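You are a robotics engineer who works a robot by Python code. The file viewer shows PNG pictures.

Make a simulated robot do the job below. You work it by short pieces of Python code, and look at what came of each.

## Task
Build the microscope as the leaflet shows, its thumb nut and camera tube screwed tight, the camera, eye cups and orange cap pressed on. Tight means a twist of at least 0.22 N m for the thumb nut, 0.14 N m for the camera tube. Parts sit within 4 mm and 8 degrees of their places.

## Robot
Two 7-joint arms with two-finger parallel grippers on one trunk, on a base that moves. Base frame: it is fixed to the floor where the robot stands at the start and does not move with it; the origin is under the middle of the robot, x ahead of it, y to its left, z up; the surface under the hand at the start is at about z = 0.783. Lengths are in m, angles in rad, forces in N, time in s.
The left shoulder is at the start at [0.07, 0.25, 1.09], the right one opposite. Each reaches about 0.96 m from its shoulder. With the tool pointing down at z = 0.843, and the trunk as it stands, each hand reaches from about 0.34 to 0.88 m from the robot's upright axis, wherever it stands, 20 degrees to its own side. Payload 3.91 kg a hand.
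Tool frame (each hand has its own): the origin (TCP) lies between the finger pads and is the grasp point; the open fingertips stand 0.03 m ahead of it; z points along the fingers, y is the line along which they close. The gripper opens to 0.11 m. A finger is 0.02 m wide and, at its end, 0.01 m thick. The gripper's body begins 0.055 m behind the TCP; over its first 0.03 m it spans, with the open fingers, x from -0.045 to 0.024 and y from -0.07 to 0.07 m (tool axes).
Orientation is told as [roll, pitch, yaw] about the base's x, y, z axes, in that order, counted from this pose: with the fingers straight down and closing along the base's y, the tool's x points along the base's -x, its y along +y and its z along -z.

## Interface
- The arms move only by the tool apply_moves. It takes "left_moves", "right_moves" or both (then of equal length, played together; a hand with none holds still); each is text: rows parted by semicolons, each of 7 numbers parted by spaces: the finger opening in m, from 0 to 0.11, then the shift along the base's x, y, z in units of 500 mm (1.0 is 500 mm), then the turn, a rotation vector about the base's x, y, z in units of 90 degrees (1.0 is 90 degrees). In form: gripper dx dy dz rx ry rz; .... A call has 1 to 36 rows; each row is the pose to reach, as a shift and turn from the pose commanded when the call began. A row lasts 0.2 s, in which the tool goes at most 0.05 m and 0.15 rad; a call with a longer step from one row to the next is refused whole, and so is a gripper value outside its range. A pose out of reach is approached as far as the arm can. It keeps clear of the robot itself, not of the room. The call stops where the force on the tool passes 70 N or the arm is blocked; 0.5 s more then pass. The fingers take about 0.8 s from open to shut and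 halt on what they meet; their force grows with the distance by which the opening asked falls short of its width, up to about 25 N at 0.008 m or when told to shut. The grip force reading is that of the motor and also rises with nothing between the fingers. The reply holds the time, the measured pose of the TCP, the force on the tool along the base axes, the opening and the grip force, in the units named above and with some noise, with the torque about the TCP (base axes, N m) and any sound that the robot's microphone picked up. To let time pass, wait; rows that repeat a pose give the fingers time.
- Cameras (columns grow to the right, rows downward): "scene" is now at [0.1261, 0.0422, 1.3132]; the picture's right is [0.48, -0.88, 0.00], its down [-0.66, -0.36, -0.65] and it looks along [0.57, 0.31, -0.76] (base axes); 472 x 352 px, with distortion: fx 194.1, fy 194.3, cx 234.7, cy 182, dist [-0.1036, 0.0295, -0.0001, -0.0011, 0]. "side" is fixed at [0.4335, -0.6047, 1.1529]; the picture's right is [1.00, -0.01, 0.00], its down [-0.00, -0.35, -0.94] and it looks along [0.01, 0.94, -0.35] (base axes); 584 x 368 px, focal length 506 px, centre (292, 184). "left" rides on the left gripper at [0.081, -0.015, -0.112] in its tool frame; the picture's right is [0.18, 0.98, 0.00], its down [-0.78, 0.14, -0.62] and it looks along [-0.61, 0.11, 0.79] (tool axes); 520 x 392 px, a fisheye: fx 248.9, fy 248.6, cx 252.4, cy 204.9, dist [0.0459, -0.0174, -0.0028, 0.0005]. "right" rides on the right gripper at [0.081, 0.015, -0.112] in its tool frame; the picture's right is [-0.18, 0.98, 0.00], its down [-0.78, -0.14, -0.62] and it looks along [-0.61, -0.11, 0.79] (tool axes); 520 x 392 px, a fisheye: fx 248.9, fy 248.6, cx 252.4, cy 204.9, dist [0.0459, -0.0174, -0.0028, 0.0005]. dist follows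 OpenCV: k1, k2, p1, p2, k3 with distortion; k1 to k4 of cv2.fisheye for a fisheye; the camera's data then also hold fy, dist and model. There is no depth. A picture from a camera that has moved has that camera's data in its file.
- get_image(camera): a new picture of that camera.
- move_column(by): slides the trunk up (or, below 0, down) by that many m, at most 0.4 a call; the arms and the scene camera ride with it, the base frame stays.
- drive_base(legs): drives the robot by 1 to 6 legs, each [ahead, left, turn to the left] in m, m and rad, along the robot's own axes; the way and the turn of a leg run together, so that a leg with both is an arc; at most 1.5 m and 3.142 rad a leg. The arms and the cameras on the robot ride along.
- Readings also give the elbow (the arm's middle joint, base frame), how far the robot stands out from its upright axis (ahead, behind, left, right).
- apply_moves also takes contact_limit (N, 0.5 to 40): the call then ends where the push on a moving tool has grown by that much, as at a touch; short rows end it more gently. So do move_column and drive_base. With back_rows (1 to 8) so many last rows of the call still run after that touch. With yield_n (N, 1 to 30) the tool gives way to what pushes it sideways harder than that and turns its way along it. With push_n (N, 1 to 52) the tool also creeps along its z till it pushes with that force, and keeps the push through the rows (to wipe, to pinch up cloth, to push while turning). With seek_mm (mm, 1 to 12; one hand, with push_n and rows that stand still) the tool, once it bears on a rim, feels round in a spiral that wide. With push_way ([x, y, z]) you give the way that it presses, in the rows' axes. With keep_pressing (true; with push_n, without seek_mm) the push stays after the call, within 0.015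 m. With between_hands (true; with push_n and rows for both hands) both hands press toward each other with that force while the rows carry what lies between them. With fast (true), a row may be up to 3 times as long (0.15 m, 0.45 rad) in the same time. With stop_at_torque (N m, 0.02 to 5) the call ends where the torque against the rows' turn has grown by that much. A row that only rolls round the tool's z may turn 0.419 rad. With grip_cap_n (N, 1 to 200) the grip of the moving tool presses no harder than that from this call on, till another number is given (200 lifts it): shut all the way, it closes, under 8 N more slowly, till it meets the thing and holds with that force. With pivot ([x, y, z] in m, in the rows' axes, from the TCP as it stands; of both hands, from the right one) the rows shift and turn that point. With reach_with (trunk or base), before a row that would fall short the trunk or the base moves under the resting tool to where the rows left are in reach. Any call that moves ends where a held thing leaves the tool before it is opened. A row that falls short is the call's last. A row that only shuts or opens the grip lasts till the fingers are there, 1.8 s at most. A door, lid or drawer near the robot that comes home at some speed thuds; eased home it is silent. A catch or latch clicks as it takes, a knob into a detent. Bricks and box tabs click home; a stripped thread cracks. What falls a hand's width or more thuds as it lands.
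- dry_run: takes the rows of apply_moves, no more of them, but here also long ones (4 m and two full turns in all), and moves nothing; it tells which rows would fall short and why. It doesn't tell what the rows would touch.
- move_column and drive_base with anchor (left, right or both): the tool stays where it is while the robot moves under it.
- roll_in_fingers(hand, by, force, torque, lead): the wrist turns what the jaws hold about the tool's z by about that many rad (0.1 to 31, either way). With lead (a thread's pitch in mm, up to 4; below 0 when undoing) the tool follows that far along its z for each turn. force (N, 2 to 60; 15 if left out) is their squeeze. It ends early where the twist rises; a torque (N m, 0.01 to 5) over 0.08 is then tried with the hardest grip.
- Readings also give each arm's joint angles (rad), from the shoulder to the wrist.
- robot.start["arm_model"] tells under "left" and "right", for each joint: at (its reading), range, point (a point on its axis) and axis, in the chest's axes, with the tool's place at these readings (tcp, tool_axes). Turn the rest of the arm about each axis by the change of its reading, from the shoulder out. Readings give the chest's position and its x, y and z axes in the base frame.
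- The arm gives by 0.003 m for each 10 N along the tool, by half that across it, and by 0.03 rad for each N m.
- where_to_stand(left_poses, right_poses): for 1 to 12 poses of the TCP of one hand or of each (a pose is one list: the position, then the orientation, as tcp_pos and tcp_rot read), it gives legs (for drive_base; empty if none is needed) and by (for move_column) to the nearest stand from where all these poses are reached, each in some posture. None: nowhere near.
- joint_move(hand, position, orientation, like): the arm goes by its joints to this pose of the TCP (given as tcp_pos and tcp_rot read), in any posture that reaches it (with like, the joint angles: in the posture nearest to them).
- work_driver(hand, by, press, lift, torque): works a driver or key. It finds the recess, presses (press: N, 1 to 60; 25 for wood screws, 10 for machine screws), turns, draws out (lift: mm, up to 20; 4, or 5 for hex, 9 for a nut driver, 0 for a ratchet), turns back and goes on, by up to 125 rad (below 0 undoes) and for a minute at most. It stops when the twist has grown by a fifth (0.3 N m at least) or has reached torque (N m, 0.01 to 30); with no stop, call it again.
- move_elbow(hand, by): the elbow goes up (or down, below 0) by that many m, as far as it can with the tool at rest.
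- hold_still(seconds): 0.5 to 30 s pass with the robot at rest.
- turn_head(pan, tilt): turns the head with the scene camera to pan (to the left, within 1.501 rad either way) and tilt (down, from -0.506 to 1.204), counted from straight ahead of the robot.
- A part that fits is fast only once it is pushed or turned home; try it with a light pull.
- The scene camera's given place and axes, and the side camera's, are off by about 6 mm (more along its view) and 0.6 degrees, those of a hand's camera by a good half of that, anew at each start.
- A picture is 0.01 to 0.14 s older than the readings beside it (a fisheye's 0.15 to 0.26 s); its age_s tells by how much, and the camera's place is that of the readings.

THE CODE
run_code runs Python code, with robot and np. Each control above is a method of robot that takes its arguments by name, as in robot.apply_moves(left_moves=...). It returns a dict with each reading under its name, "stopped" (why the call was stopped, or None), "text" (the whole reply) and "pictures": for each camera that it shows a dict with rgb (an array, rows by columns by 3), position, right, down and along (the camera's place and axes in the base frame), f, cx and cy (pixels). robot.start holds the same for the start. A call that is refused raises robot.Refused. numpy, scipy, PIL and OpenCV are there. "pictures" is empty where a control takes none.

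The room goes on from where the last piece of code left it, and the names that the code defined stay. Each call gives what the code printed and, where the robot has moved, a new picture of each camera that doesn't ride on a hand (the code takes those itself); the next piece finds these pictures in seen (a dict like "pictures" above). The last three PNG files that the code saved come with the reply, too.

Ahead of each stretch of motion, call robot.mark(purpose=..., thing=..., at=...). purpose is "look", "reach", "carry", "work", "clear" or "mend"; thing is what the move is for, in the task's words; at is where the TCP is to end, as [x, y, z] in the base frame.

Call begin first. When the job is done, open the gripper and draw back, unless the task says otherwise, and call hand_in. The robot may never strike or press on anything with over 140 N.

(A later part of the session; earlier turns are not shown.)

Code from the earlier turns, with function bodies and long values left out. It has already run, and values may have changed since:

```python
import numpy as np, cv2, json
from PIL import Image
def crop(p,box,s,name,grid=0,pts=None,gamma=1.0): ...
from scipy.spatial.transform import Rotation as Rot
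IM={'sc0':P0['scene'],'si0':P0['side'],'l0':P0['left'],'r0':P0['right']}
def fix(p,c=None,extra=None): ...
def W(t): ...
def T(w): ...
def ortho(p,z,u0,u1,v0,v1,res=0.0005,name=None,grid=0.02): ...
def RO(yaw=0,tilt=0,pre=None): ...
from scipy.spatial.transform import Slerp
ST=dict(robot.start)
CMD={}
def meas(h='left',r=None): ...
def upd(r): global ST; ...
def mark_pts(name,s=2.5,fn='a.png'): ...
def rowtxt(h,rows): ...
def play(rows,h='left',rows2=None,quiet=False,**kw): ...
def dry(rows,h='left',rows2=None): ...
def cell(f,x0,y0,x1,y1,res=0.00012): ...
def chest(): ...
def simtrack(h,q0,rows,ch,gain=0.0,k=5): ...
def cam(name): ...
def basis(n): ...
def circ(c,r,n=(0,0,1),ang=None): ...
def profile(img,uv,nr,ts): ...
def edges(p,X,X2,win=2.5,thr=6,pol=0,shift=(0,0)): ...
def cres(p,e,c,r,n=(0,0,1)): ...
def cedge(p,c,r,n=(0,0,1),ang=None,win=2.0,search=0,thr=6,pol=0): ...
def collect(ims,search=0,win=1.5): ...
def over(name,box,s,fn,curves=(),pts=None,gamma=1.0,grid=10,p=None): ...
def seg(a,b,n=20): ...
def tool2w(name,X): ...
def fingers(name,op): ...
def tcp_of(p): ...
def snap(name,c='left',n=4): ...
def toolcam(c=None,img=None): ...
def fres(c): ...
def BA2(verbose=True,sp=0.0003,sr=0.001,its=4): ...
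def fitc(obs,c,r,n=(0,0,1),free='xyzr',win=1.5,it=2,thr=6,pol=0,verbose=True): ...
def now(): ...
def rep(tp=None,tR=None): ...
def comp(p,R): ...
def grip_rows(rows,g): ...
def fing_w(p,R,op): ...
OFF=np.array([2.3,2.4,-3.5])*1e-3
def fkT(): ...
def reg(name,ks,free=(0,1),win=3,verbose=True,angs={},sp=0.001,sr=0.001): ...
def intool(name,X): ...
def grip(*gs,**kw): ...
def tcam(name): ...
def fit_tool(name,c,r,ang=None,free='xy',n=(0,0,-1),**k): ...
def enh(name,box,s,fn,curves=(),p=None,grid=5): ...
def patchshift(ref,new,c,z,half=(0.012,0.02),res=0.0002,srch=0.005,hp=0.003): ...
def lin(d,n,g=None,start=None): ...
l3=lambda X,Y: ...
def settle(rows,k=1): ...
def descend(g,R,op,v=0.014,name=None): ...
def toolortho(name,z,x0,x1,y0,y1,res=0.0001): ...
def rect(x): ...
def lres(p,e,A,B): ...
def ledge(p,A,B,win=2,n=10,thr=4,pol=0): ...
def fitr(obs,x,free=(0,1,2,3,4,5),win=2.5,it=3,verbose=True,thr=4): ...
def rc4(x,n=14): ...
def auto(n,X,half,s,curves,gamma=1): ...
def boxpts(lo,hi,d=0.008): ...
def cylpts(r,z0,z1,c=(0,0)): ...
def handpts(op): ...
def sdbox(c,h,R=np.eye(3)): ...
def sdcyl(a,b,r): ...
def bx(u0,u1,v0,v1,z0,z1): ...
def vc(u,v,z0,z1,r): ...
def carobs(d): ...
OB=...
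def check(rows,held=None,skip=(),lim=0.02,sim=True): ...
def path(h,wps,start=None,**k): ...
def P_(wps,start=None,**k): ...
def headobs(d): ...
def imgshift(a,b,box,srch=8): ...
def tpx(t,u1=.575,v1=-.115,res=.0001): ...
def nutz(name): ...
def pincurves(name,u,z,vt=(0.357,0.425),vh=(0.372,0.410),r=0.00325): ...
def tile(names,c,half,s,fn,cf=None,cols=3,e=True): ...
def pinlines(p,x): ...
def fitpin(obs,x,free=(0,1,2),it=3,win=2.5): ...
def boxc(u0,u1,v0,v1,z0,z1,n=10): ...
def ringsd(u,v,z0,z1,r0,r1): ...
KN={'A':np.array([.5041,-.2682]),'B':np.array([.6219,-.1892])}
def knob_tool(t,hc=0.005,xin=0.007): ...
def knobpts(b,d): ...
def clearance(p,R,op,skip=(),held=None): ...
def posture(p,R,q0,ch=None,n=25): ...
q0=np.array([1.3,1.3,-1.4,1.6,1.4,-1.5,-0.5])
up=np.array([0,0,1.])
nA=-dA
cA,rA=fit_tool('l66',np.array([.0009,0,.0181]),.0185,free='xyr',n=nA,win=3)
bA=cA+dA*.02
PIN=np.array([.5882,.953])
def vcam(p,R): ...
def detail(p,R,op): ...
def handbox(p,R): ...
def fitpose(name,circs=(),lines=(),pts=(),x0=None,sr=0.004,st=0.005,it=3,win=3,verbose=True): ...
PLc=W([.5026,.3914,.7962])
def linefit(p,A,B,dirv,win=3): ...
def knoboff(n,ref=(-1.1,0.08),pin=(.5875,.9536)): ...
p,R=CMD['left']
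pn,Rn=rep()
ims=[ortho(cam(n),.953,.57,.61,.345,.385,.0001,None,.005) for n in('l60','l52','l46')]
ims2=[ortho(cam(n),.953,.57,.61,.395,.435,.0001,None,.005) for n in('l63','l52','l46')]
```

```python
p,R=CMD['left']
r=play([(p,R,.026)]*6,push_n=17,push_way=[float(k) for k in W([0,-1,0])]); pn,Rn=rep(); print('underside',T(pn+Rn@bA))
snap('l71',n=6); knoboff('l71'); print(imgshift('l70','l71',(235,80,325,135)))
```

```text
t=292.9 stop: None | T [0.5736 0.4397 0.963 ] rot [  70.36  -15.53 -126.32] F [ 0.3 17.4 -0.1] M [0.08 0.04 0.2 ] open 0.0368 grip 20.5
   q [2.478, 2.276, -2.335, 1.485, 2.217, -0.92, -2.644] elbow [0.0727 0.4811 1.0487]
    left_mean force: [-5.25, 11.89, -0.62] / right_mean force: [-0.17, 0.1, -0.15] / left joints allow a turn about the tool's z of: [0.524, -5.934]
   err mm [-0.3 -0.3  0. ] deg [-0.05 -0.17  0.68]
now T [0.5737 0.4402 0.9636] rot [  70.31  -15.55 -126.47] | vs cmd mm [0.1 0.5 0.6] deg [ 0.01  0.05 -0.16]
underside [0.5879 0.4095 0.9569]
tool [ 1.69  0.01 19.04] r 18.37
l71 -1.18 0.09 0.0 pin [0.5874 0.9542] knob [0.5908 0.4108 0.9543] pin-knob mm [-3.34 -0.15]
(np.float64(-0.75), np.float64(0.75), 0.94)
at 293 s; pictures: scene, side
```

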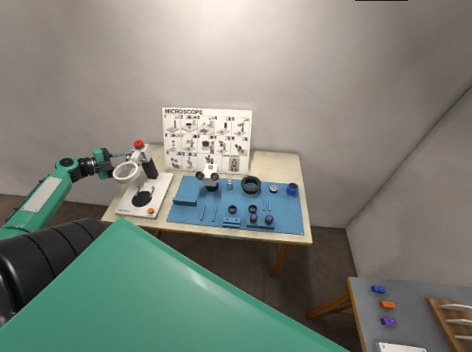

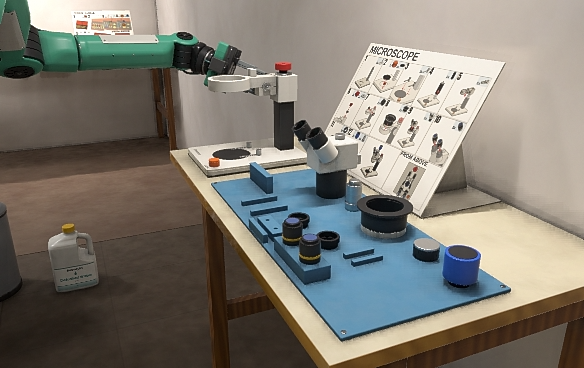

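```python
for n in('l64','l65'):
    fitc([(n,None)],W([*KN['B'],.805]),.0185,free='xy',win=3)
    fitc([(n,None)],W([.617,-.2686,.8317]),.0187,free='xy',win=3)
OB['knobL']=[sdcyl([.588,.41,.953],[.588,.431,.953],.019)]
for tp in(35,40,45):
    b,d=knob_tool(tp)
    for yaw in(-100,-90,-80,-70,-60,-50,0,5,10,15,20,25):
        R=RO(yaw,tp); p=W([*KN['B'],.785])-R@b
        cl=[c for c in clearance(p,R,.050,skip=('knobB','table'))]
        if cl[0][0]<6: continue
        q,e,m=posture(p,R,q0); print(tp,yaw,'margin %.2f'%m,q.round(2),cl)
    for phi in(-64,-75,-90):
        R=RO(-90,tp-90,[0,phi,0]); p=W([.588,.372,.953])-R@b; q,e,m=posture(p,R,q0); print('   place',phi,'margin %.2f'%m,q.round(2),clearance(p,R,.043,skip=('pins',)))
```

```text
fit [ 0.6231 -0.1883  0.805 ] r 0.0185 n [45] med 0.19
fit [ 0.6168 -0.2669  0.8317] r 0.0187 n [45] med 0.12
fit [ 0.6209 -0.1896  0.805 ] r 0.0185 n [43] med 0.21
fit [ 0.6144 -0.268   0.8317] r 0.0187 n [44] med 0.38
35 -100 margin 1.00 [ 1.    0.6  -1.33  1.19  1.69 -0.92 -0.99] [(12.1, 'cam-tube'), (15.0, 'cam-light'), (23.0, 'body-light')]
35 -90 margin 1.03 [ 0.99  0.63 -1.35  1.28  1.57 -0.81 -0.73] [(13.7, 'cam-light'), (15.4, 'cam-tube'), (23.0, 'body-light')]
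35 -80 margin 1.06 [ 0.99  0.66 -1.38  1.36  1.4  -0.73 -0.42] [(14.2, 'cam-light'), (19.1, 'cam-tube'), (23.0, 'body-light')]
35 -70 margin 1.07 [ 0.99  0.67 -1.4   1.42  1.19 -0.7  -0.07] [(19.2, 'cam-light'), (21.5, 'fing-light'), (23.0, 'body-light')]
35 -60 margin 1.04 [ 0.97  0.66 -1.4   1.47  0.97 -0.73  0.26] [(16.1, 'fing-light'), (23.0, 'body-light'), (28.7, 'cam-light')]
35 -50 margin 1.00 [ 0.96  0.65 -1.4   1.51  0.78 -0.79  0.56] [(11.5, 'fing-light'), (23.0, 'body-light'), (25.5, 'fing-cam')]
35 0 margin 0.68 [ 0.98  0.46 -1.44  1.46  0.44 -1.33  1.55] [(6.1, 'cam-epR'), (14.9, 'fing-cam'), (18.0, 'fing-light')]
35 5 margin 0.63 [ 0.99  0.43 -1.44  1.44  0.45 -1.38  1.63] [(14.2, 'fing-cam'), (18.0, 'fing-light'), (19.4, 'cam-epR')]
35 10 margin 0.58 [ 1.    0.41 -1.45  1.41  0.46 -1.43  1.7 ] [(12.8, 'fing-cam'), (17.9, 'fing-light'), (28.9, 'body-cam')]
35 15 margin 0.54 [ 1.01  0.38 -1.45  1.38  0.47 -1.47  1.76] [(10.9, 'fing-cam'), (18.4, 'fing-light'), (24.9, 'body-cam')]
35 20 margin 0.50 [ 1.02  0.36 -1.45  1.34  0.48 -1.51  1.83] [(8.5, 'fing-cam'), (19.3, 'fing-light'), (21.2, 'body-cam')]
35 25 margin 0.46 [ 1.02  0.33 -1.46  1.3   0.5  -1.55  1.89] [(6.0, 'fing-cam'), (19.3, 'body-cam'), (20.8, 'fing-light')]
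   place -64 margin 0.13 [ 1.08  1.34 -1.73  1.93  0.15 -1.88  0.31] [(5.4, 'fing-carrier'), (22.4, 'fing-nut'), (24.1, 'fing-column')]
   place -75 margin 0.09 [ 1.03  1.32 -1.73  1.92  0.04 -1.92  0.48] [(8.4, 'fing-carrier'), (25.3, 'fing-nut'), (27.3, 'fing-column')]
   place -90 margin 0.01 [ 0.97  1.28 -1.72  1.87 -0.11 -2.    0.7 ] [(9.0, 'fing-carrier'), (22.3, 'fing-sleeve'), (30.4, 'fing-nut')]
40 -80 margin 1.08 [ 0.96  0.68 -1.36  1.37  1.46 -0.65 -0.49] [(6.5, 'cam-light'), (9.2, 'cam-tube'), (17.5, 'body-light')]
40 -70 margin 1.07 [ 0.95  0.69 -1.39  1.44  1.2  -0.6  -0.1 ] [(11.9, 'cam-light'), (16.3, 'fing-light'), (17.5, 'body-light')]
40 -60 margin 1.02 [ 0.93  0.69 -1.38  1.5   0.91 -0.63  0.29] [(11.3, 'fing-light'), (17.5, 'body-light'), (22.6, 'cam-light')]
40 -50 margin 0.98 [ 0.91  0.67 -1.36  1.54  0.68 -0.72  0.61] [(7.3, 'fing-light'), (17.5, 'body-light'), (22.0, 'cam-cupR')]
40 5 margin 0.61 [ 0.96  0.43 -1.44  1.46  0.33 -1.4   1.66] [(14.2, 'fing-cam'), (18.1, 'fing-light'), (18.4, 'cam-epR')]
40 10 margin 0.56 [ 0.97  0.4  -1.45  1.42  0.34 -1.45  1.73] [(12.8, 'fing-cam'), (18.3, 'fing-light'), (27.6, 'cam-eph')]
40 15 margin 0.51 [ 0.98  0.37 -1.45  1.39  0.36 -1.5   1.79] [(10.9, 'fing-cam'), (19.0, 'fing-light'), (23.9, 'body-cam')]
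40 20 margin 0.46 [ 0.99  0.34 -1.46  1.35  0.38 -1.55  1.85] [(8.4, 'fing-cam'), (19.6, 'body-cam'), (20.2, 'fing-light')]
   place -64 margin 0.21 [ 1.06  1.38 -1.71  1.98  0.11 -1.8   0.3 ] [(6.4, 'fing-carrier'), (23.5, 'fing-nut'), (25.4, 'fing-column')]
   place -75 margin 0.16 [ 1.01  1.36 -1.72  1.96 -0.02 -1.85  0.47] [(9.0, 'fing-carrier'), (26.9, 'fing-nut'), (28.9, 'fing-column')]
   place -90 margin 0.07 [ 0.94  1.31 -1.72  1.9  -0.18 -1.94  0.7 ] [(9.0, 'fing-carrier'), (23.8, 'fing-sleeve'), (32.0, 'fing-nut')]
45 -60 margin 1.00 [ 0.88  0.71 -1.35  1.51  0.84 -0.54  0.31] [(6.2, 'fing-light'), (11.5, 'body-light'), (17.5, 'cam-light')]
45 5 margin 0.59 [ 0.93  0.42 -1.44  1.47  0.21 -1.42  1.69] [(7.6, 'cam-eph'), (14.2, 'fing-cam'), (18.2, 'fing-light')]
45 10 margin 0.53 [ 0.94  0.39 -1.44  1.43  0.22 -1.48  1.76] [(12.9, 'fing-cam'), (18.7, 'fing-light'), (21.9, 'cam-eph')]
45 15 margin 0.48 [ 0.95  0.36 -1.45  1.39  0.24 -1.53  1.82] [(10.9, 'fing-cam'), (19.7, 'fing-light'), (23.3, 'body-cam')]
45 20 margin 0.43 [ 0.96  0.33 -1.46  1.35  0.27 -1.58  1.87] [(8.4, 'fing-cam'), (18.7, 'body-cam'), (21.2, 'fing-light')]
   place -64 margin 0.30 [ 1.04  1.43 -1.69  2.02  0.08 -1.71  0.3 ] [(7.3, 'fing-carrier'), (24.1, 'fing-nut'), (26.3, 'fing-column')]
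   place -75 margin 0.24 [ 0.98  1.4  -1.71  2.   -0.08 -1.76  0.48] [(9.0, 'fing-carrier'), (26.9, 'body-carrier'), (28.0, 'fing-nut')]
   place -90 margin 0.14 [ 0.91  1.35 -1.72  1.93 -0.25 -1.87  0.7 ] [(9.0, 'fing-carrier'), (25.4, 'fing-sleeve'), (27.5, 'body-carrier')]
at 293 s; pictures: none, as the robot has not moved
```

```python
KN['B']=np.array([.622,-.189]); tpB=37; bB,dB=knob_tool(tpB); RgB=RO(-70,tpB); gB=W([*KN['B'],.785])-RgB@bB
p0,R0c=CMD['left']
r0=[(p0,R0c,.0435)]
wps=[(p0+W([-.004,.045,.004]),R0c,.0435),(W([.53,.50,1.07]),RO(-90,35,[0,-45,0]),.052),(W([.53,.33,1.11]),RO(-85,25,[0,-15,0]),.052),(W([.59,-.10,1.03]),RO(-72,33),.052),(gB+up*.11,RgB,.052),(gB+up*.035,RgB,.052)]
rows=settle(P_(wps,start=r0[0],blend=[.02,.06,.1,.1,.05],slow0=(.02,.010)))
Q=check(r0+rows,lim=.03); print(Q[::3].round(2)); d=dry(r0+rows)
```

```text
30 rows; near: {'body-carrier': (0.4, 0), 'fing-column': (24.7, 0), 'fing-carrier': (6.0, 0), 'fing-nut': (21.1, 0), 'fing-pins': (14.2, 2), 'fing-knobL': (-0.9, 2), 'fing-knobB': (21.2, 28)}
  q end [ 1.3   0.7  -1.83  1.49  1.33 -0.49  0.08] min margin [0.47 0.29 0.22 0.49 0.62 0.78 0.33]
[[ 2.49  2.27 -2.35  1.47  2.22 -0.92 -2.65]
 [ 2.5   2.26 -2.32  1.4   2.23 -0.99 -2.67]
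 [ 2.17  2.16 -2.03  1.51  2.16 -1.07 -2.28]
 [ 1.86  2.04 -1.77  1.79  1.94 -1.13 -1.6 ]
 [ 1.76  1.83 -1.7   1.96  1.81 -1.18 -1.02]
 [ 1.71  1.58 -1.75  2.03  1.71 -1.02 -0.62]
 [ 1.65  1.27 -1.79  1.98  1.6  -0.89 -0.25]
 [ 1.57  0.96 -1.8   1.81  1.51 -0.76  0.01]
 [ 1.39  0.74 -1.82  1.58  1.36 -0.56  0.1 ]
 [ 1.31  0.7  -1.83  1.5   1.34 -0.49  0.08]]
30 rows: every row is in reach
at 293 s; pictures: scene, side
```

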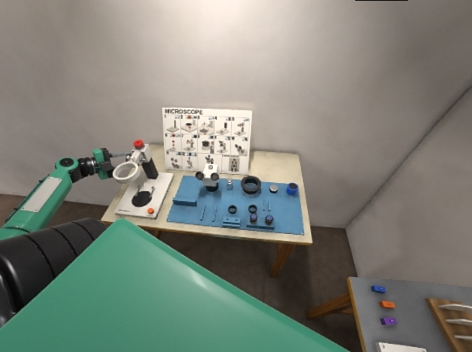

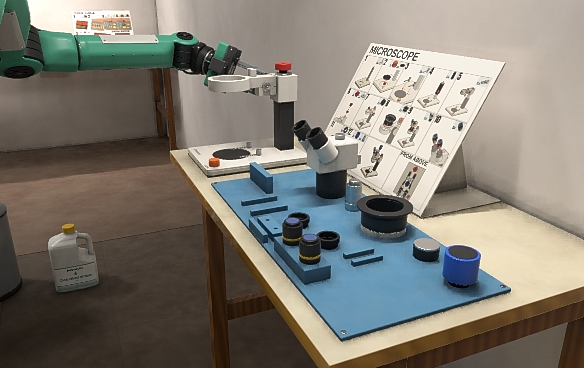

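```python
robot.mark(purpose="clear",thing="left focus knob",at=[float(k) for k in p0+W([0,.045,0])])
play([(p0,R0c,.045)])
wps[0]=(p0+W([-.0045,.045,.0022]),R0c,.046)
rows=settle(P_(wps,blend=[.02,.06,.1,.1,.05],slow0=(.02,.010)))
robot.mark(purpose="reach",thing="right focus knob",at=[float(k) for k in gB])
play(rows); rep(); snap('l72',n=6)
over('l72',(130,40,390,260),4,'a.png',[circ(W([*KN['B'],.805]),.0187),circ(W([*KN['B'],.785]),.0187)]+fingers('l72',ST['left_opening']))
snap('sc72','scene',n=6); crop(IM['sc72'],(100,130,180,220),10,'b.png');
```

```text
t=295.1 stop: None | T [0.573  0.4388 0.9617] rot [  70.36  -15.36 -126.89] F [-0.  -0.6 -0.7] M [-0.03  0.   -0.01] open 0.0446 grip 0.1
   q [2.487, 2.276, -2.337, 1.47, 2.22, -0.937, -2.656] elbow [0.0783 0.4805 1.0503]
    left_mean force: [-0.25, 0.07, -0.15] / right_mean force: [0.0, -0.09, -0.19] / left joints allow a turn about the tool's z of: [0.349, -5.934]
   err mm [-0.6 -0.8 -1.3] deg [ 0.14 -0.1  -0.57]
t=301.5 stop: None | T [ 0.6178 -0.1862  0.8547] rot [  0.4  -37.47 -70.68] F [ 0.1 -0.6  0.1] M [-0.04 -0.03  0.  ] open 0.0519 grip 0.1
   q [1.316, 0.695, -1.841, 1.508, 1.307, -0.475, 0.106] elbow [0.4595 0.2401 1.1687]
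    left joints allow a turn about the tool's z of: [3.84, -3.142]
   err mm [ 0.1 -8.9 -0.3] deg [-0.34 -0.46 -0.44]
now T [ 0.6189 -0.1868  0.855 ] rot [  0.3  -37.55 -70.57] | vs cmd mm [ 1.2 -9.5  0.1] deg [-0.44 -0.41 -0.39]
at 302 s; pictures: scene, side, a.png, b.png
```

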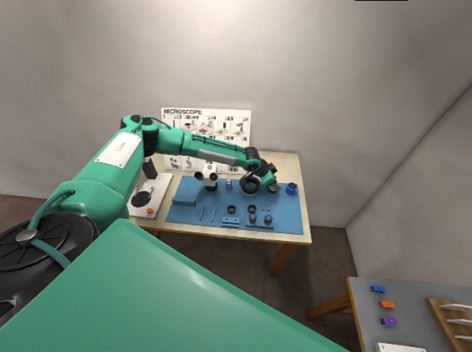

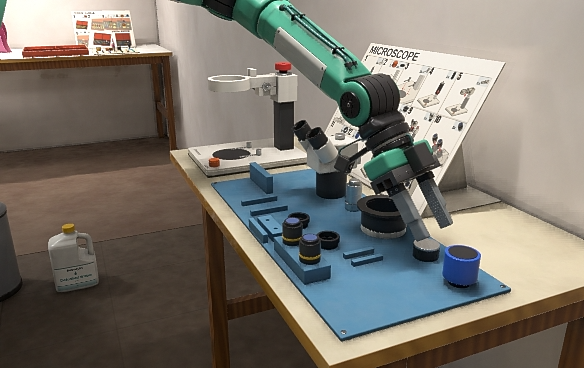

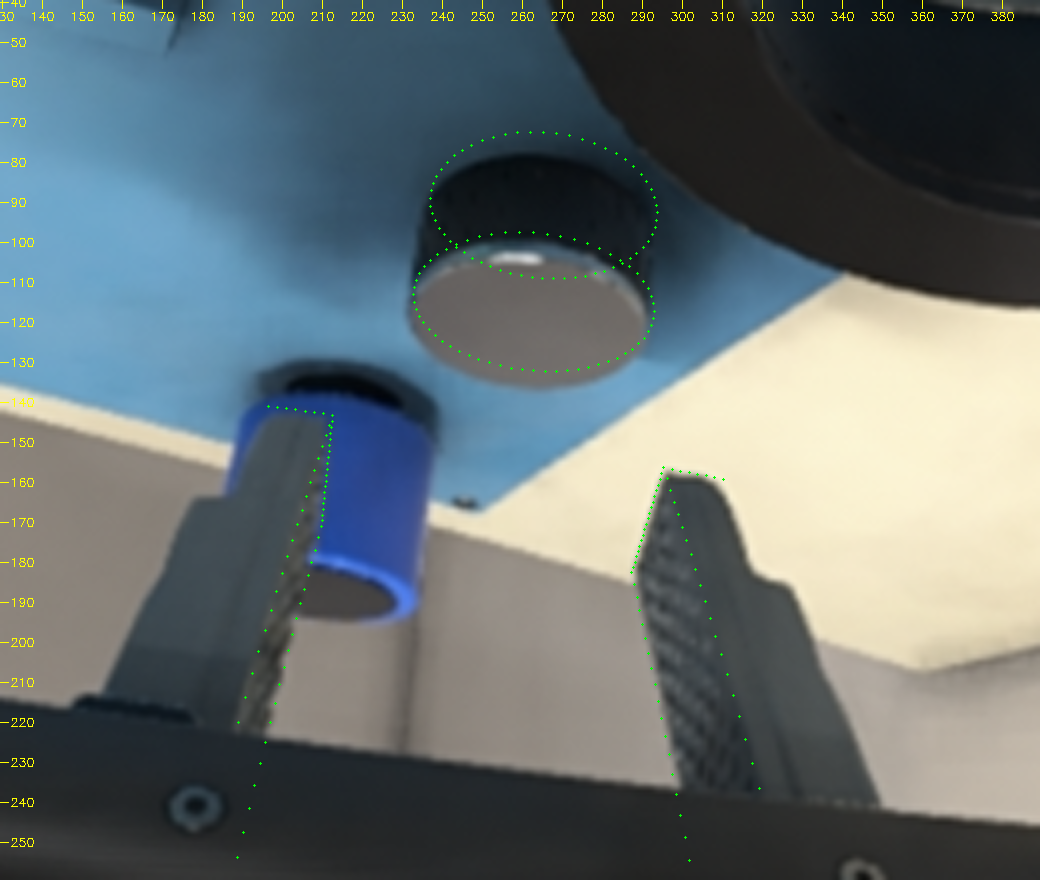

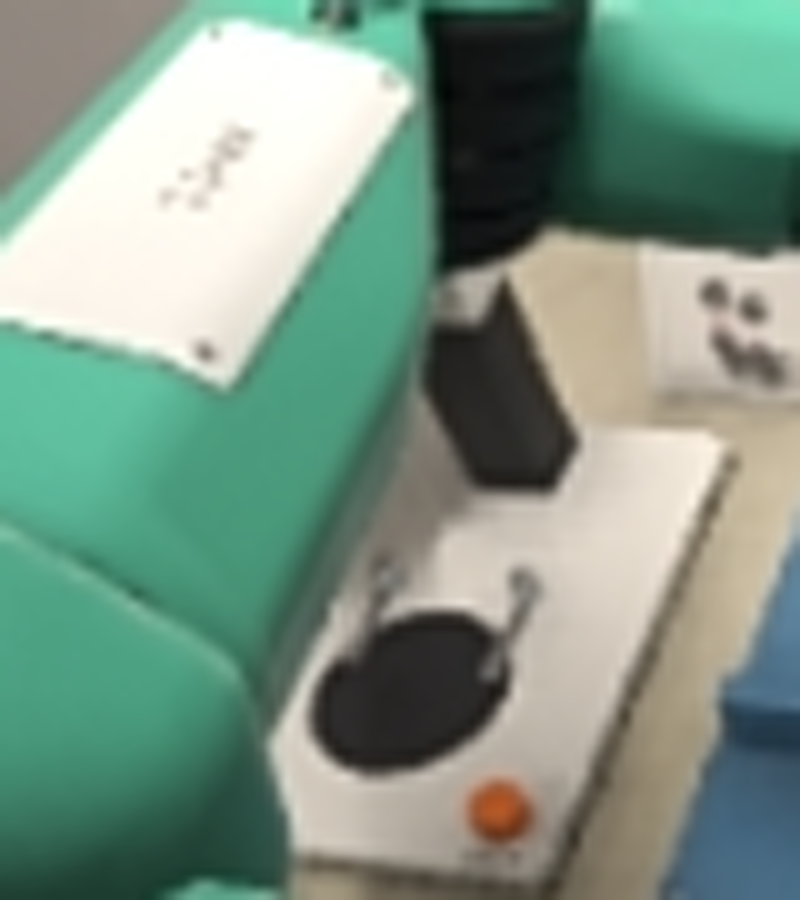

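```python
rep(); snap('l72b',n=6); print(imgshift('l72','l72b',(225,70,300,145)))
c,rr=fitc([('l72b',np.arange(0,360,8))],W([*(KN['B']+[0,-.003]),.806]),.0187,free='xyz',win=4)
print(intool('l72b',c)*1000)
cs=[circ(c,.0187),circ(c-up*.02,.0187),circ(W([.617,-.0836,.828]),.0456),circ(W([.617,-.0836,.828]),.031),circ(W([.617,-.2686,.8317]),.0187),circ(W([.617,-.2686,.8317]),.0225)]
over('l72b',(130,40,390,260),4,'a.png',cs+fingers('l72b',ST['left_opening']),gamma=.7);
```

```text
now T [ 0.6189 -0.1868  0.855 ] rot [  0.3  -37.55 -70.57] | vs cmd mm [ 1.2 -9.5  0.1] deg [-0.44 -0.41 -0.39]
(np.float64(0.0), np.float64(0.0), 1.0)
fit [ 0.6219 -0.1906  0.8077] r 0.0187 n [39] med 0.17
[25.2012  1.2881 40.3701]
at 302 s; pictures: a.png
```

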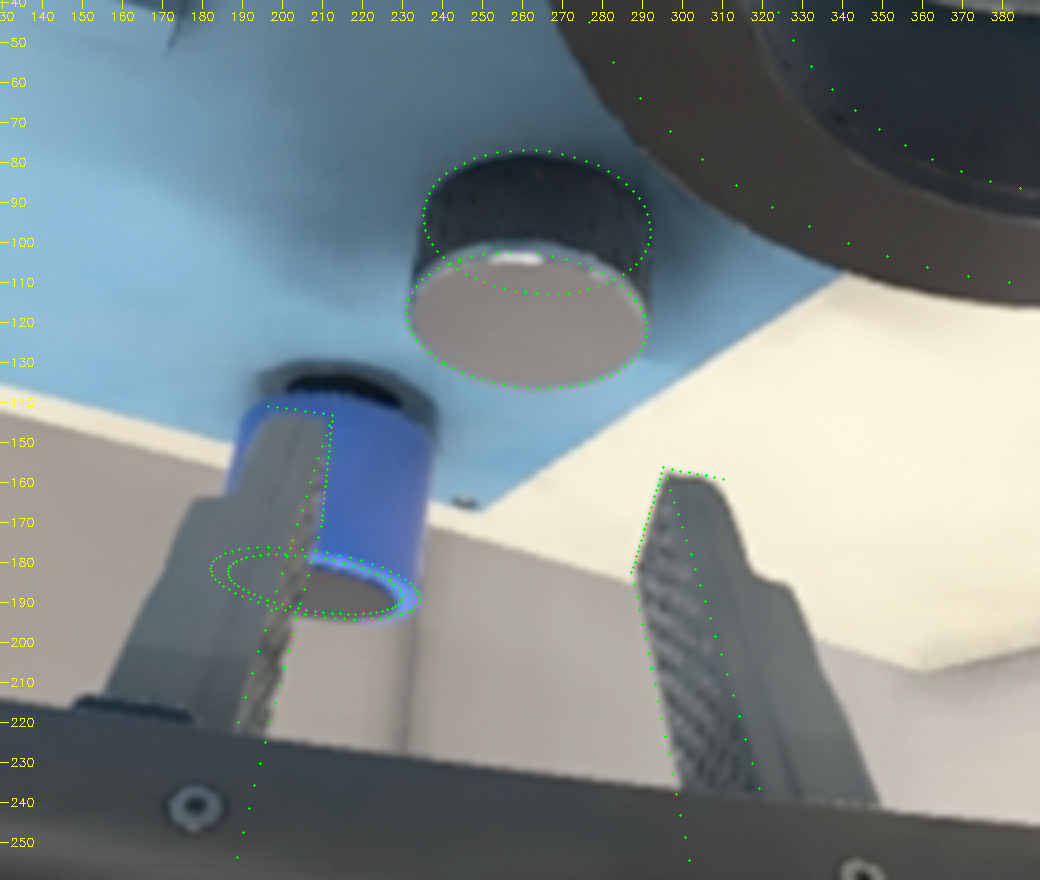

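```python
print(ST['robot x, y, heading'],ST['chest position'],fkT()+OFF)
pn,Rn=IM['l72b']['tcp']; pm,Rm=meas('left'); CMD['left']=((pn+pm)/2,Slerp([0,1],Rot.from_matrix([Rn,Rm]))(.5).as_matrix())
gB=c-up*.02-RgB@bB+(CMD['left'][0]-pn); print(T(gB),T(gB-CMD['left'][0])*1000, clearance(gB,RgB,.05,skip=('knobB','table')))
descend(gB,RgB,.050,name='l73')
c,rr=fitc([('l73',np.arange(0,360,8))],c,.0187,free='xyz',win=3)
print('top in tool',intool('l73',c)*1000,'want',(bB-dB*.02)*1000)
over('l73',(170,70,350,230),5,'a.png',[circ(c,rr),circ(c-up*.02,rr)]+fingers('l73',ST['left_opening']),gamma=.7);
```

```text
[-0.0487, -0.0943, -0.0] [-0.0406, -0.0923, 1.2525] [ 0.6192 -0.185   0.8553]
[ 0.6171 -0.1786  0.8225] [ -1.3141   7.8564 -32.3825] [(17.8, 'cam-light'), (21.6, 'fing-light'), (23.4, 'body-light')]
t=303.0 stop: None | T [ 0.6155 -0.1778  0.8231] rot [ -0.4  -37.24 -69.88] F [0.1 0.4 0. ] M [-0.01  0.    0.01] open 0.0497 grip 0.1
   q [1.262, 0.686, -1.843, 1.461, 1.309, -0.435, 0.079] elbow [0.457  0.235  1.1506]
    left joints allow a turn about the tool's z of: [5.76, -3.142]
   err mm [-1.5  0.8  0.6] deg [-0.34  0.22 -0.12]
now T [ 0.6171 -0.1771  0.8225] rot [ -0.34 -37.36 -69.78] | vs cmd mm [ 0.   1.5 -0. ] deg [-0.43  0.14  0.01]
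fit [ 0.6207 -0.188   0.8075] r 0.0187 n [42] med 0.27
top in tool [-0.0539 -0.1935 18.7944] want [-0.9407  0.     19.4624]
at 303 s; pictures: scene, side, a.png
```

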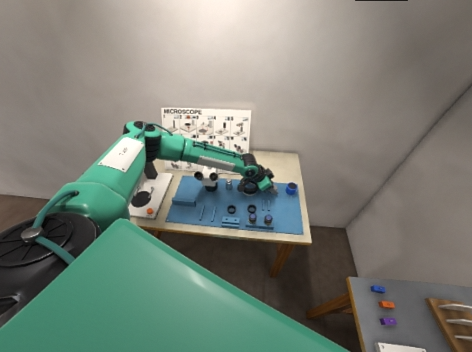

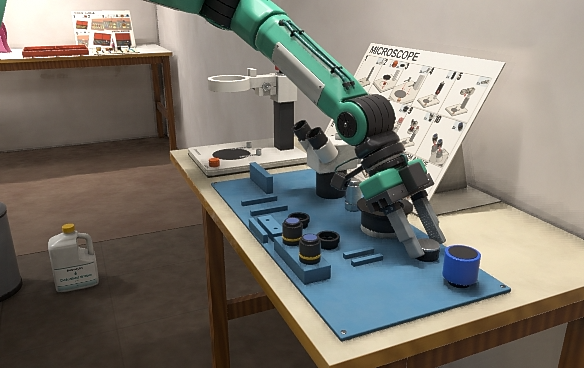

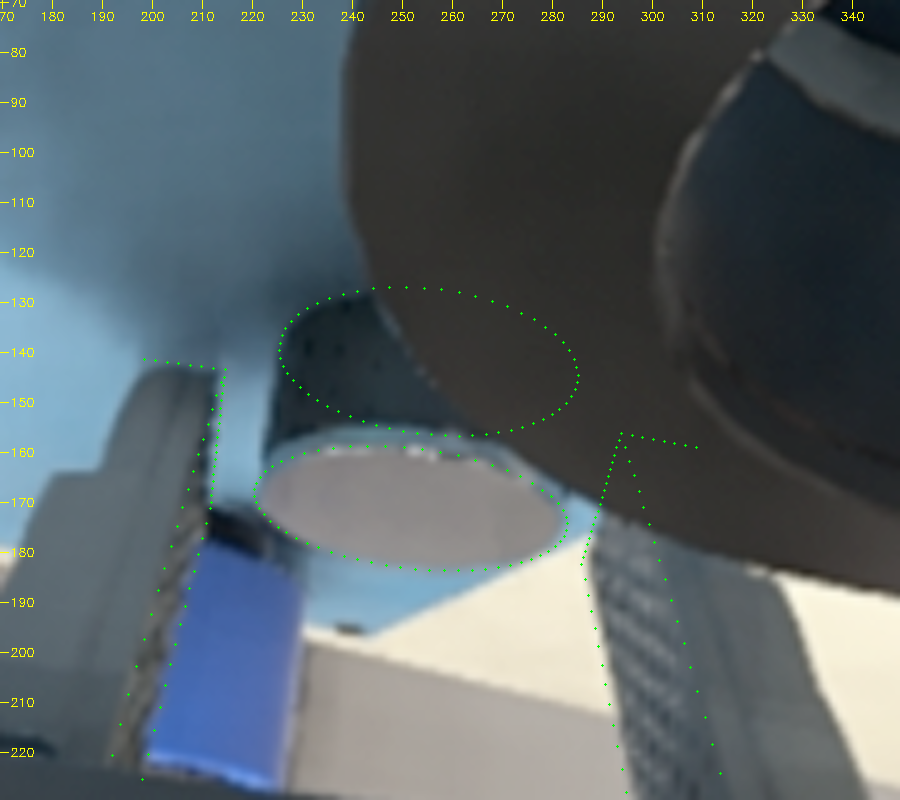

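```python
grip(.043,.027); snap('l74',n=6); rep()
nB=-dB
cB,rB=fit_tool('l74',np.array([0,0,.0188]),.0186,np.arange(0,360,6),free='xyz',n=nB,win=2.5)
over('l74',(170,90,350,230),5,'a.png',[tool2w('l74',circ(cB,rB,nB))]+fingers('l74',ST['left_opening']),gamma=.7)
bB=cB+dB*.02; HK=knobpts(bB,dB); OB.pop('knobB',None)
RpR=RO(-90,tpB-90,[0,-62,0]); pR=W([.588,.373,.953])-RpR@bB
print(clearance(pR,RpR,.045,skip=('pins',)))
p0,R0c=CMD['left']; a=pR+W([0,-.025,0])
wps=[(p0+up*.10,RO(-70,35),.026),(W([.60,-.02,1.02]),RO(-78,0,[0,-15,0]),.026),(W([.575,.20,1.03]),RO(-88,-40,[0,-50,0]),.026),(a+W([0,-.035,.012]),RpR,.026),(a,RpR,.026)]
rows=settle(P_(wps,blend=[.06,.1,.08,.03],slow0=(.01,.012)))
Q=check(rows,held=HK,lim=.04); print(Q[::3].round(2)); d=dry(rows+[(pR,RpR,.026)])
```

```text
t=304.0 stop: None | T [ 0.6164 -0.1785  0.8218] rot [ -0.52 -37.18 -69.88] F [ 0.  -0.7 -0.2] M [-0.01 -0.02 -0.03] open 0.0367 grip 25.2
   q [1.262, 0.684, -1.843, 1.459, 1.312, -0.436, 0.077] elbow [0.4558 0.2355 1.1492]
    left_mean force: [-0.18, -0.13, -0.05] / right_mean force: [-0.17, -0.01, 0.08] / left joints allow a turn about the tool's z of: [5.76, -3.142]
   err mm [-0.6  0.1 -0.7] deg [-0.31  0.32 -0.19]
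now T [ 0.6185 -0.1773  0.8232] rot [ -0.55 -37.29 -69.7 ] | vs cmd mm [1.5 1.3 0.7] deg [-0.43  0.31 -0.03]
tool [-0.44 -0.4  19.02] r 18.60
[(4.1, 'fing-carrier'), (20.7, 'fing-nut'), (22.6, 'fing-column')]
23 rows; near: {'body-light': (25.3, 0), 'cam-light': (19.3, 0), 'fing-table': (8.9, 0), 'fing-light': (22.8, 0), 'fing-cam': (36.1, 0), 'fing-rails': (34.4, 0), 'held-table': (3.9, 0), 'held-cam': (37.9, 0), 'held-pins': (16.7, 21), 'fing-pins': (19.1, 21), 'held-carrier': (16.1, 21), 'fing-carrier': (23.8, 21), 'held-column': (34.8, 21), 'held-sleeve': (36.8, 21), 'held-nut': (36.8, 21)}
  q end [ 1.57  1.26 -2.28  1.96  0.31 -1.85  0.43] min margin [1.15 1.09 0.23 0.39 1.49 0.1  2.54]
[[ 1.27  0.68 -1.84  1.46  1.32 -0.45  0.07]
 [ 1.39  0.76 -1.82  1.59  1.37 -0.6   0.1 ]
 [ 1.61  0.87 -1.88  1.77  1.36 -1.    0.08]
 [ 1.77  0.97 -1.98  1.92  1.23 -1.34  0.07]
 [ 1.82  1.07 -2.11  2.07  0.93 -1.61  0.2 ]
 [ 1.79  1.15 -2.26  2.12  0.6  -1.83  0.28]
 [ 1.62  1.2  -2.33  1.98  0.37 -1.89  0.46]
 [ 1.58  1.26 -2.3   1.96  0.31 -1.85  0.44]]
24 rows: every row is in reach
at 304 s; pictures: scene, side, a.png
```

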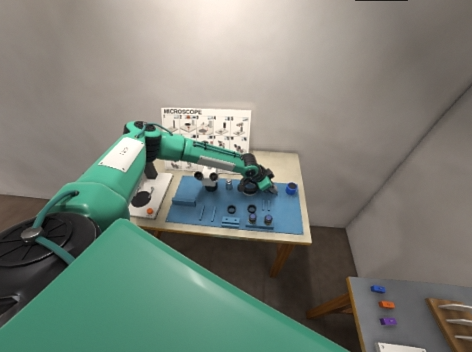

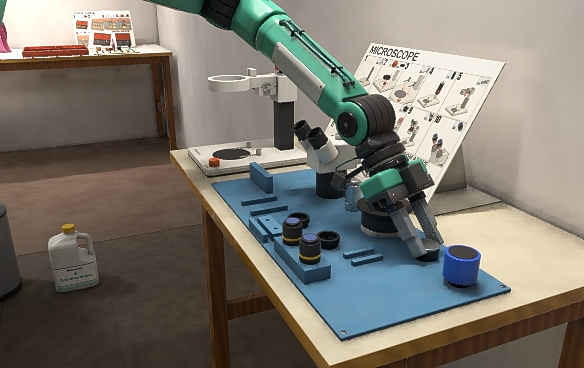

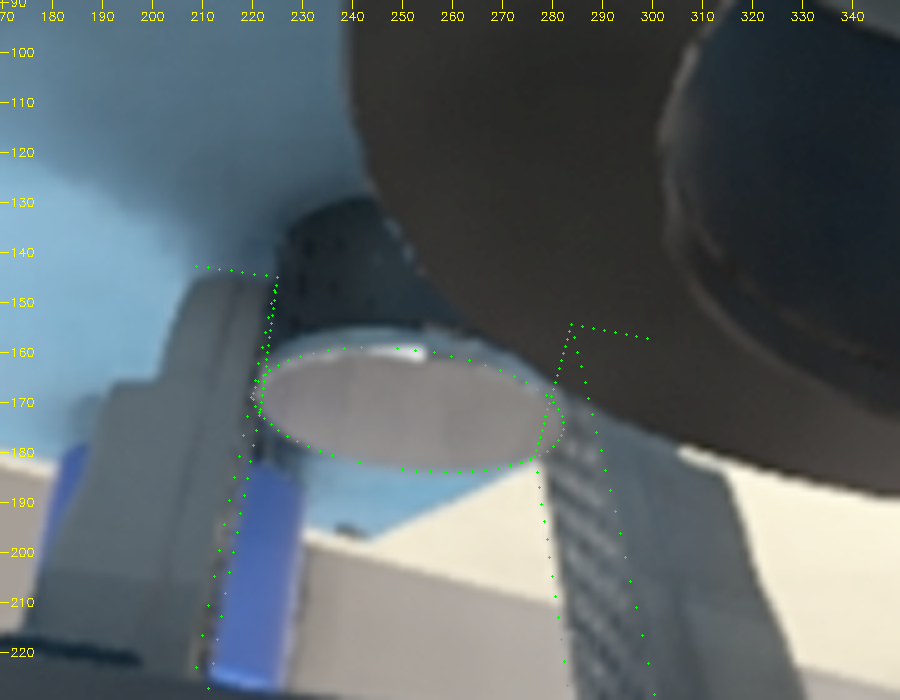

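```python
robot.mark(purpose="carry",thing="right focus knob",at=[float(k) for k in pR])
play(rows); rep(); snap('l75',n=8); snap('si75','side',n=8)
cs=pincurves('l75',PIN[0],PIN[1],(.356,.426),(.373,.409),r=.0037)+[circ(W([PIN[0],.373,PIN[1]]),.0098,W([0,1,0])),tool2w('l75',circ(cB,rB,nB)),tool2w('l75',circ(bB,rB,nB))]+boxc(.6124,.661,.365,.418,.917,.9755,20)
over('l75',(170,40,340,200),7,'a.png',cs,gamma=.8)
Image.fromarray(cv2.resize(IM['l75']['rgb'],None,fx=2,fy=2,interpolation=cv2.INTER_CUBIC)).save('b.png')
```

```text
t=309.3 stop: None | T [0.5762 0.3132 0.9576] rot [ 72.19  21.72 -40.72] F [-0.1  0.3  0.3] M [ 0.01  0.01 -0.01] open 0.0367 grip 24.7
   q [1.482, 1.281, -2.182, 1.974, 0.274, -1.864, 0.41] elbow [0.3483 0.4375 1.2331]
    left joints allow a turn about the tool's z of: [3.491, -2.793]
   err mm [-1.6  0.1 -1.3] deg [-0.24 -0.19 -0.22]
now T [0.576  0.3143 0.9572] rot [ 72.08  21.77 -40.74] | vs cmd mm [-1.7  1.2 -1.7] deg [-0.29 -0.08 -0.19]
at 309 s; pictures: scene, side, a.png, b.png
```

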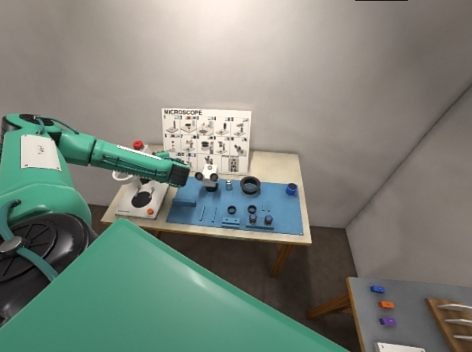

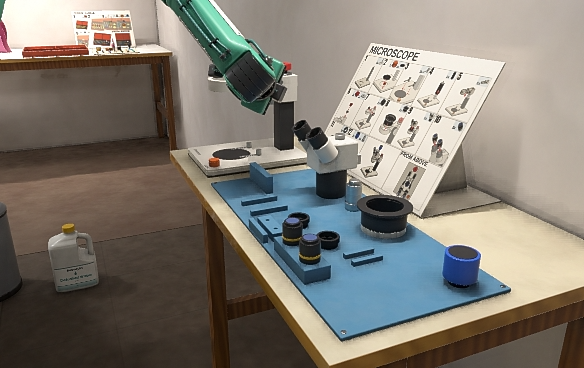

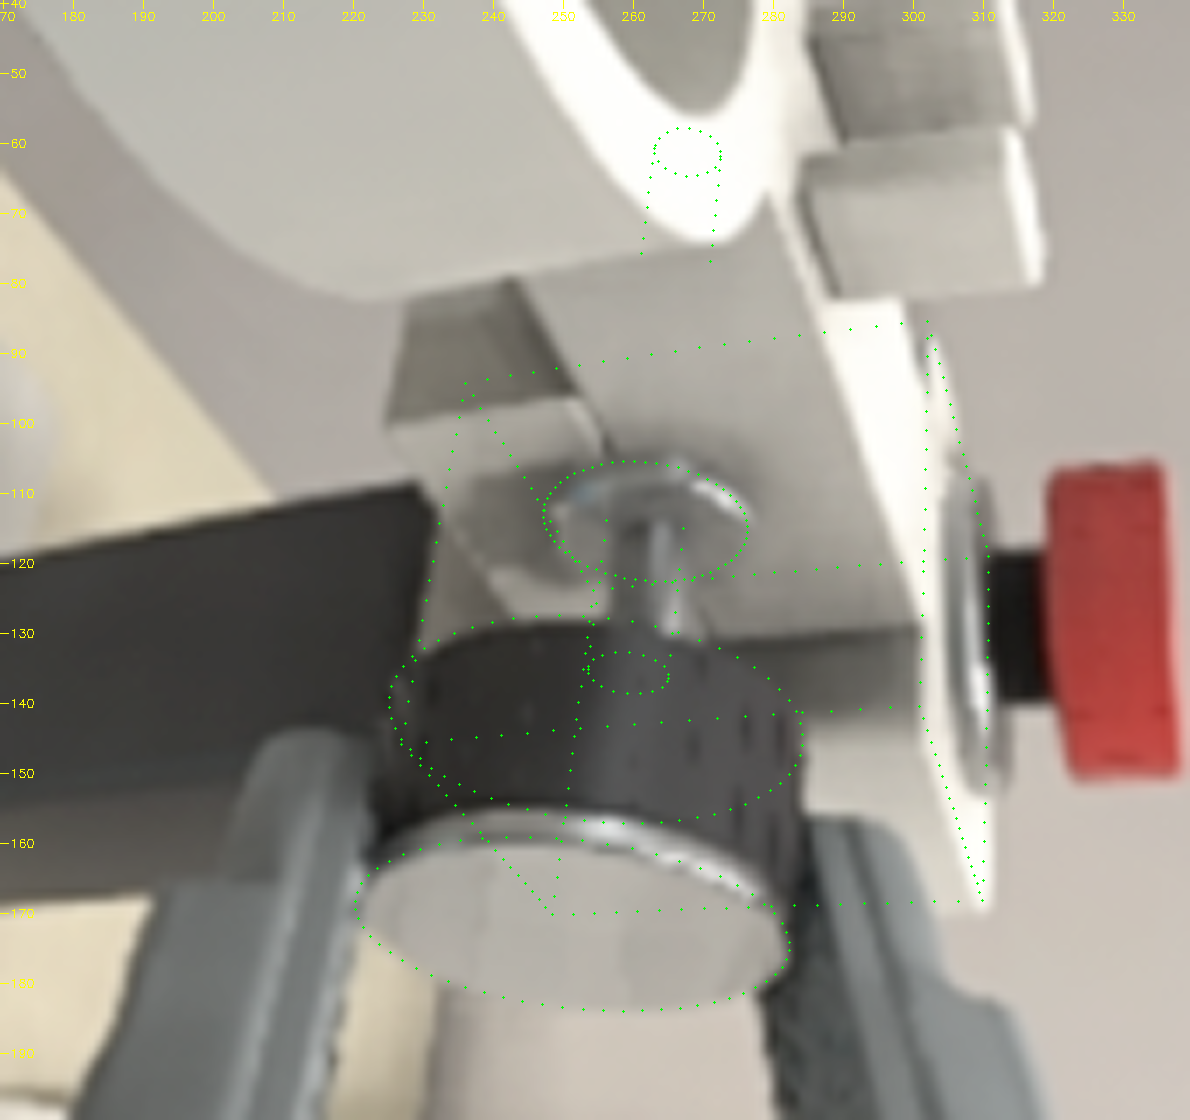

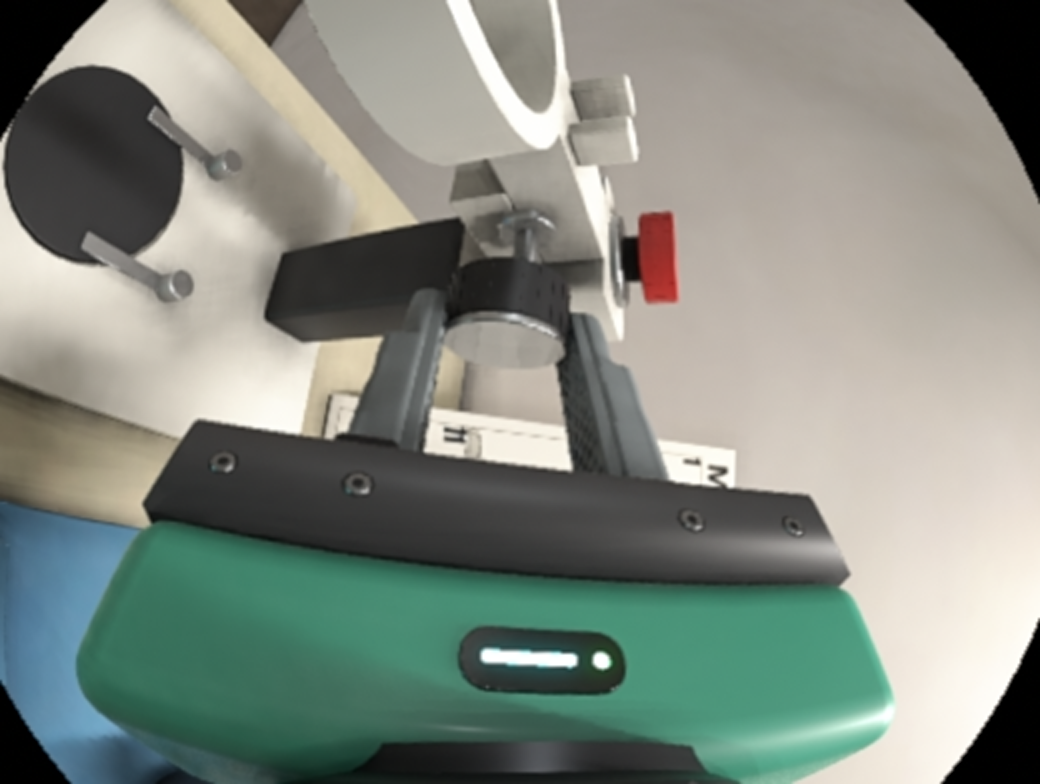

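```python
ci,ri=fitc([('l63',None)],W([.502,.391,.9755]),.038,free='xyzr',win=2.5)
co,ro=fitc([('l63',None)],W([.502,.391,.9755]),.0472,free='xyr',win=2.5)
p=cam('l75'); L=pinlines(p,[PIN[0],PIN[1],.00365,.356,.426]); 
pl=[(L[k][0]+(L[k][1]-L[k][0])*.45,L[k][0]+(L[k][1]-L[k][0])*1.3) for k in('R1','R2')]
x75=fitpose('l75',circs=[(PLc,.045,(0,0,1),None),(W([.5026,.3914,.9755]),.038,(0,0,1),np.arange(-80,50,5)),(W([.5026,.3914,.9755]),.0472,(0,0,1),np.arange(-90,-25,4))],lines=pl,pts=[(W([.6374,.3913,.999]),(336.8,128.5))],win=3)
p=fix(IM['l75'],None,x75)
cs=pincurves('l75',PIN[0],PIN[1],(.356,.426),(.373,.409),r=.00365)+[circ(W([PIN[0],.373,PIN[1]]),.0098,W([0,1,0])),circ(PLc,.045),circ(W([.5026,.3914,.9755]),.038),circ(W([.5026,.3914,.9755]),.0472),circ(W([.6374,.3913,.999]),.0188)]+boxc(.6124,.661,.365,.418,.917,.9755,20)
over('l75',(0,0,350,200),4,'a.png',cs,gamma=.8,p=p)
over('l75',(215,85,345,175),11,'b.png',cs,gamma=.8,p=p)
def knobw(n,X,xx):
    K=tool2w(n,X)[0]; o=np.array(fix(IM[n])['position']); return T(o+xx[:3]+Rot.from_rotvec(xx[3:]).apply(K-o))
c,_=fit_tool('l75',cB,rB,np.arange(0,360,6),free='xyz',n=nB,win=2)
print(knobw('l75',bB,x75),knobw('l75',bB,np.zeros(6)),T(IM['l75']['tcp'][1]@dB))
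```

```text
fit [0.5026 0.3897 0.9719] r 0.0390 n [36] med 0.10
fit [0.5043 0.391  0.9755] r 0.0464 n [33] med 0.13
l75 shift mm [-2.8  1.2  0.4] turn deg [-0.15 -0.08 -0.3 ] circ [0.31, 0.42, 0.18] lines [0.5, 0.4] pts [[-2.5, 0.5]]
tool [-2.74  0.31 22.35] r 18.60
[0.5841 0.3496 0.9515] [0.5864 0.3492 0.9511] [ 0.0033  1.     -0.005 ]
at 309 s; pictures: a.png, b.png
```

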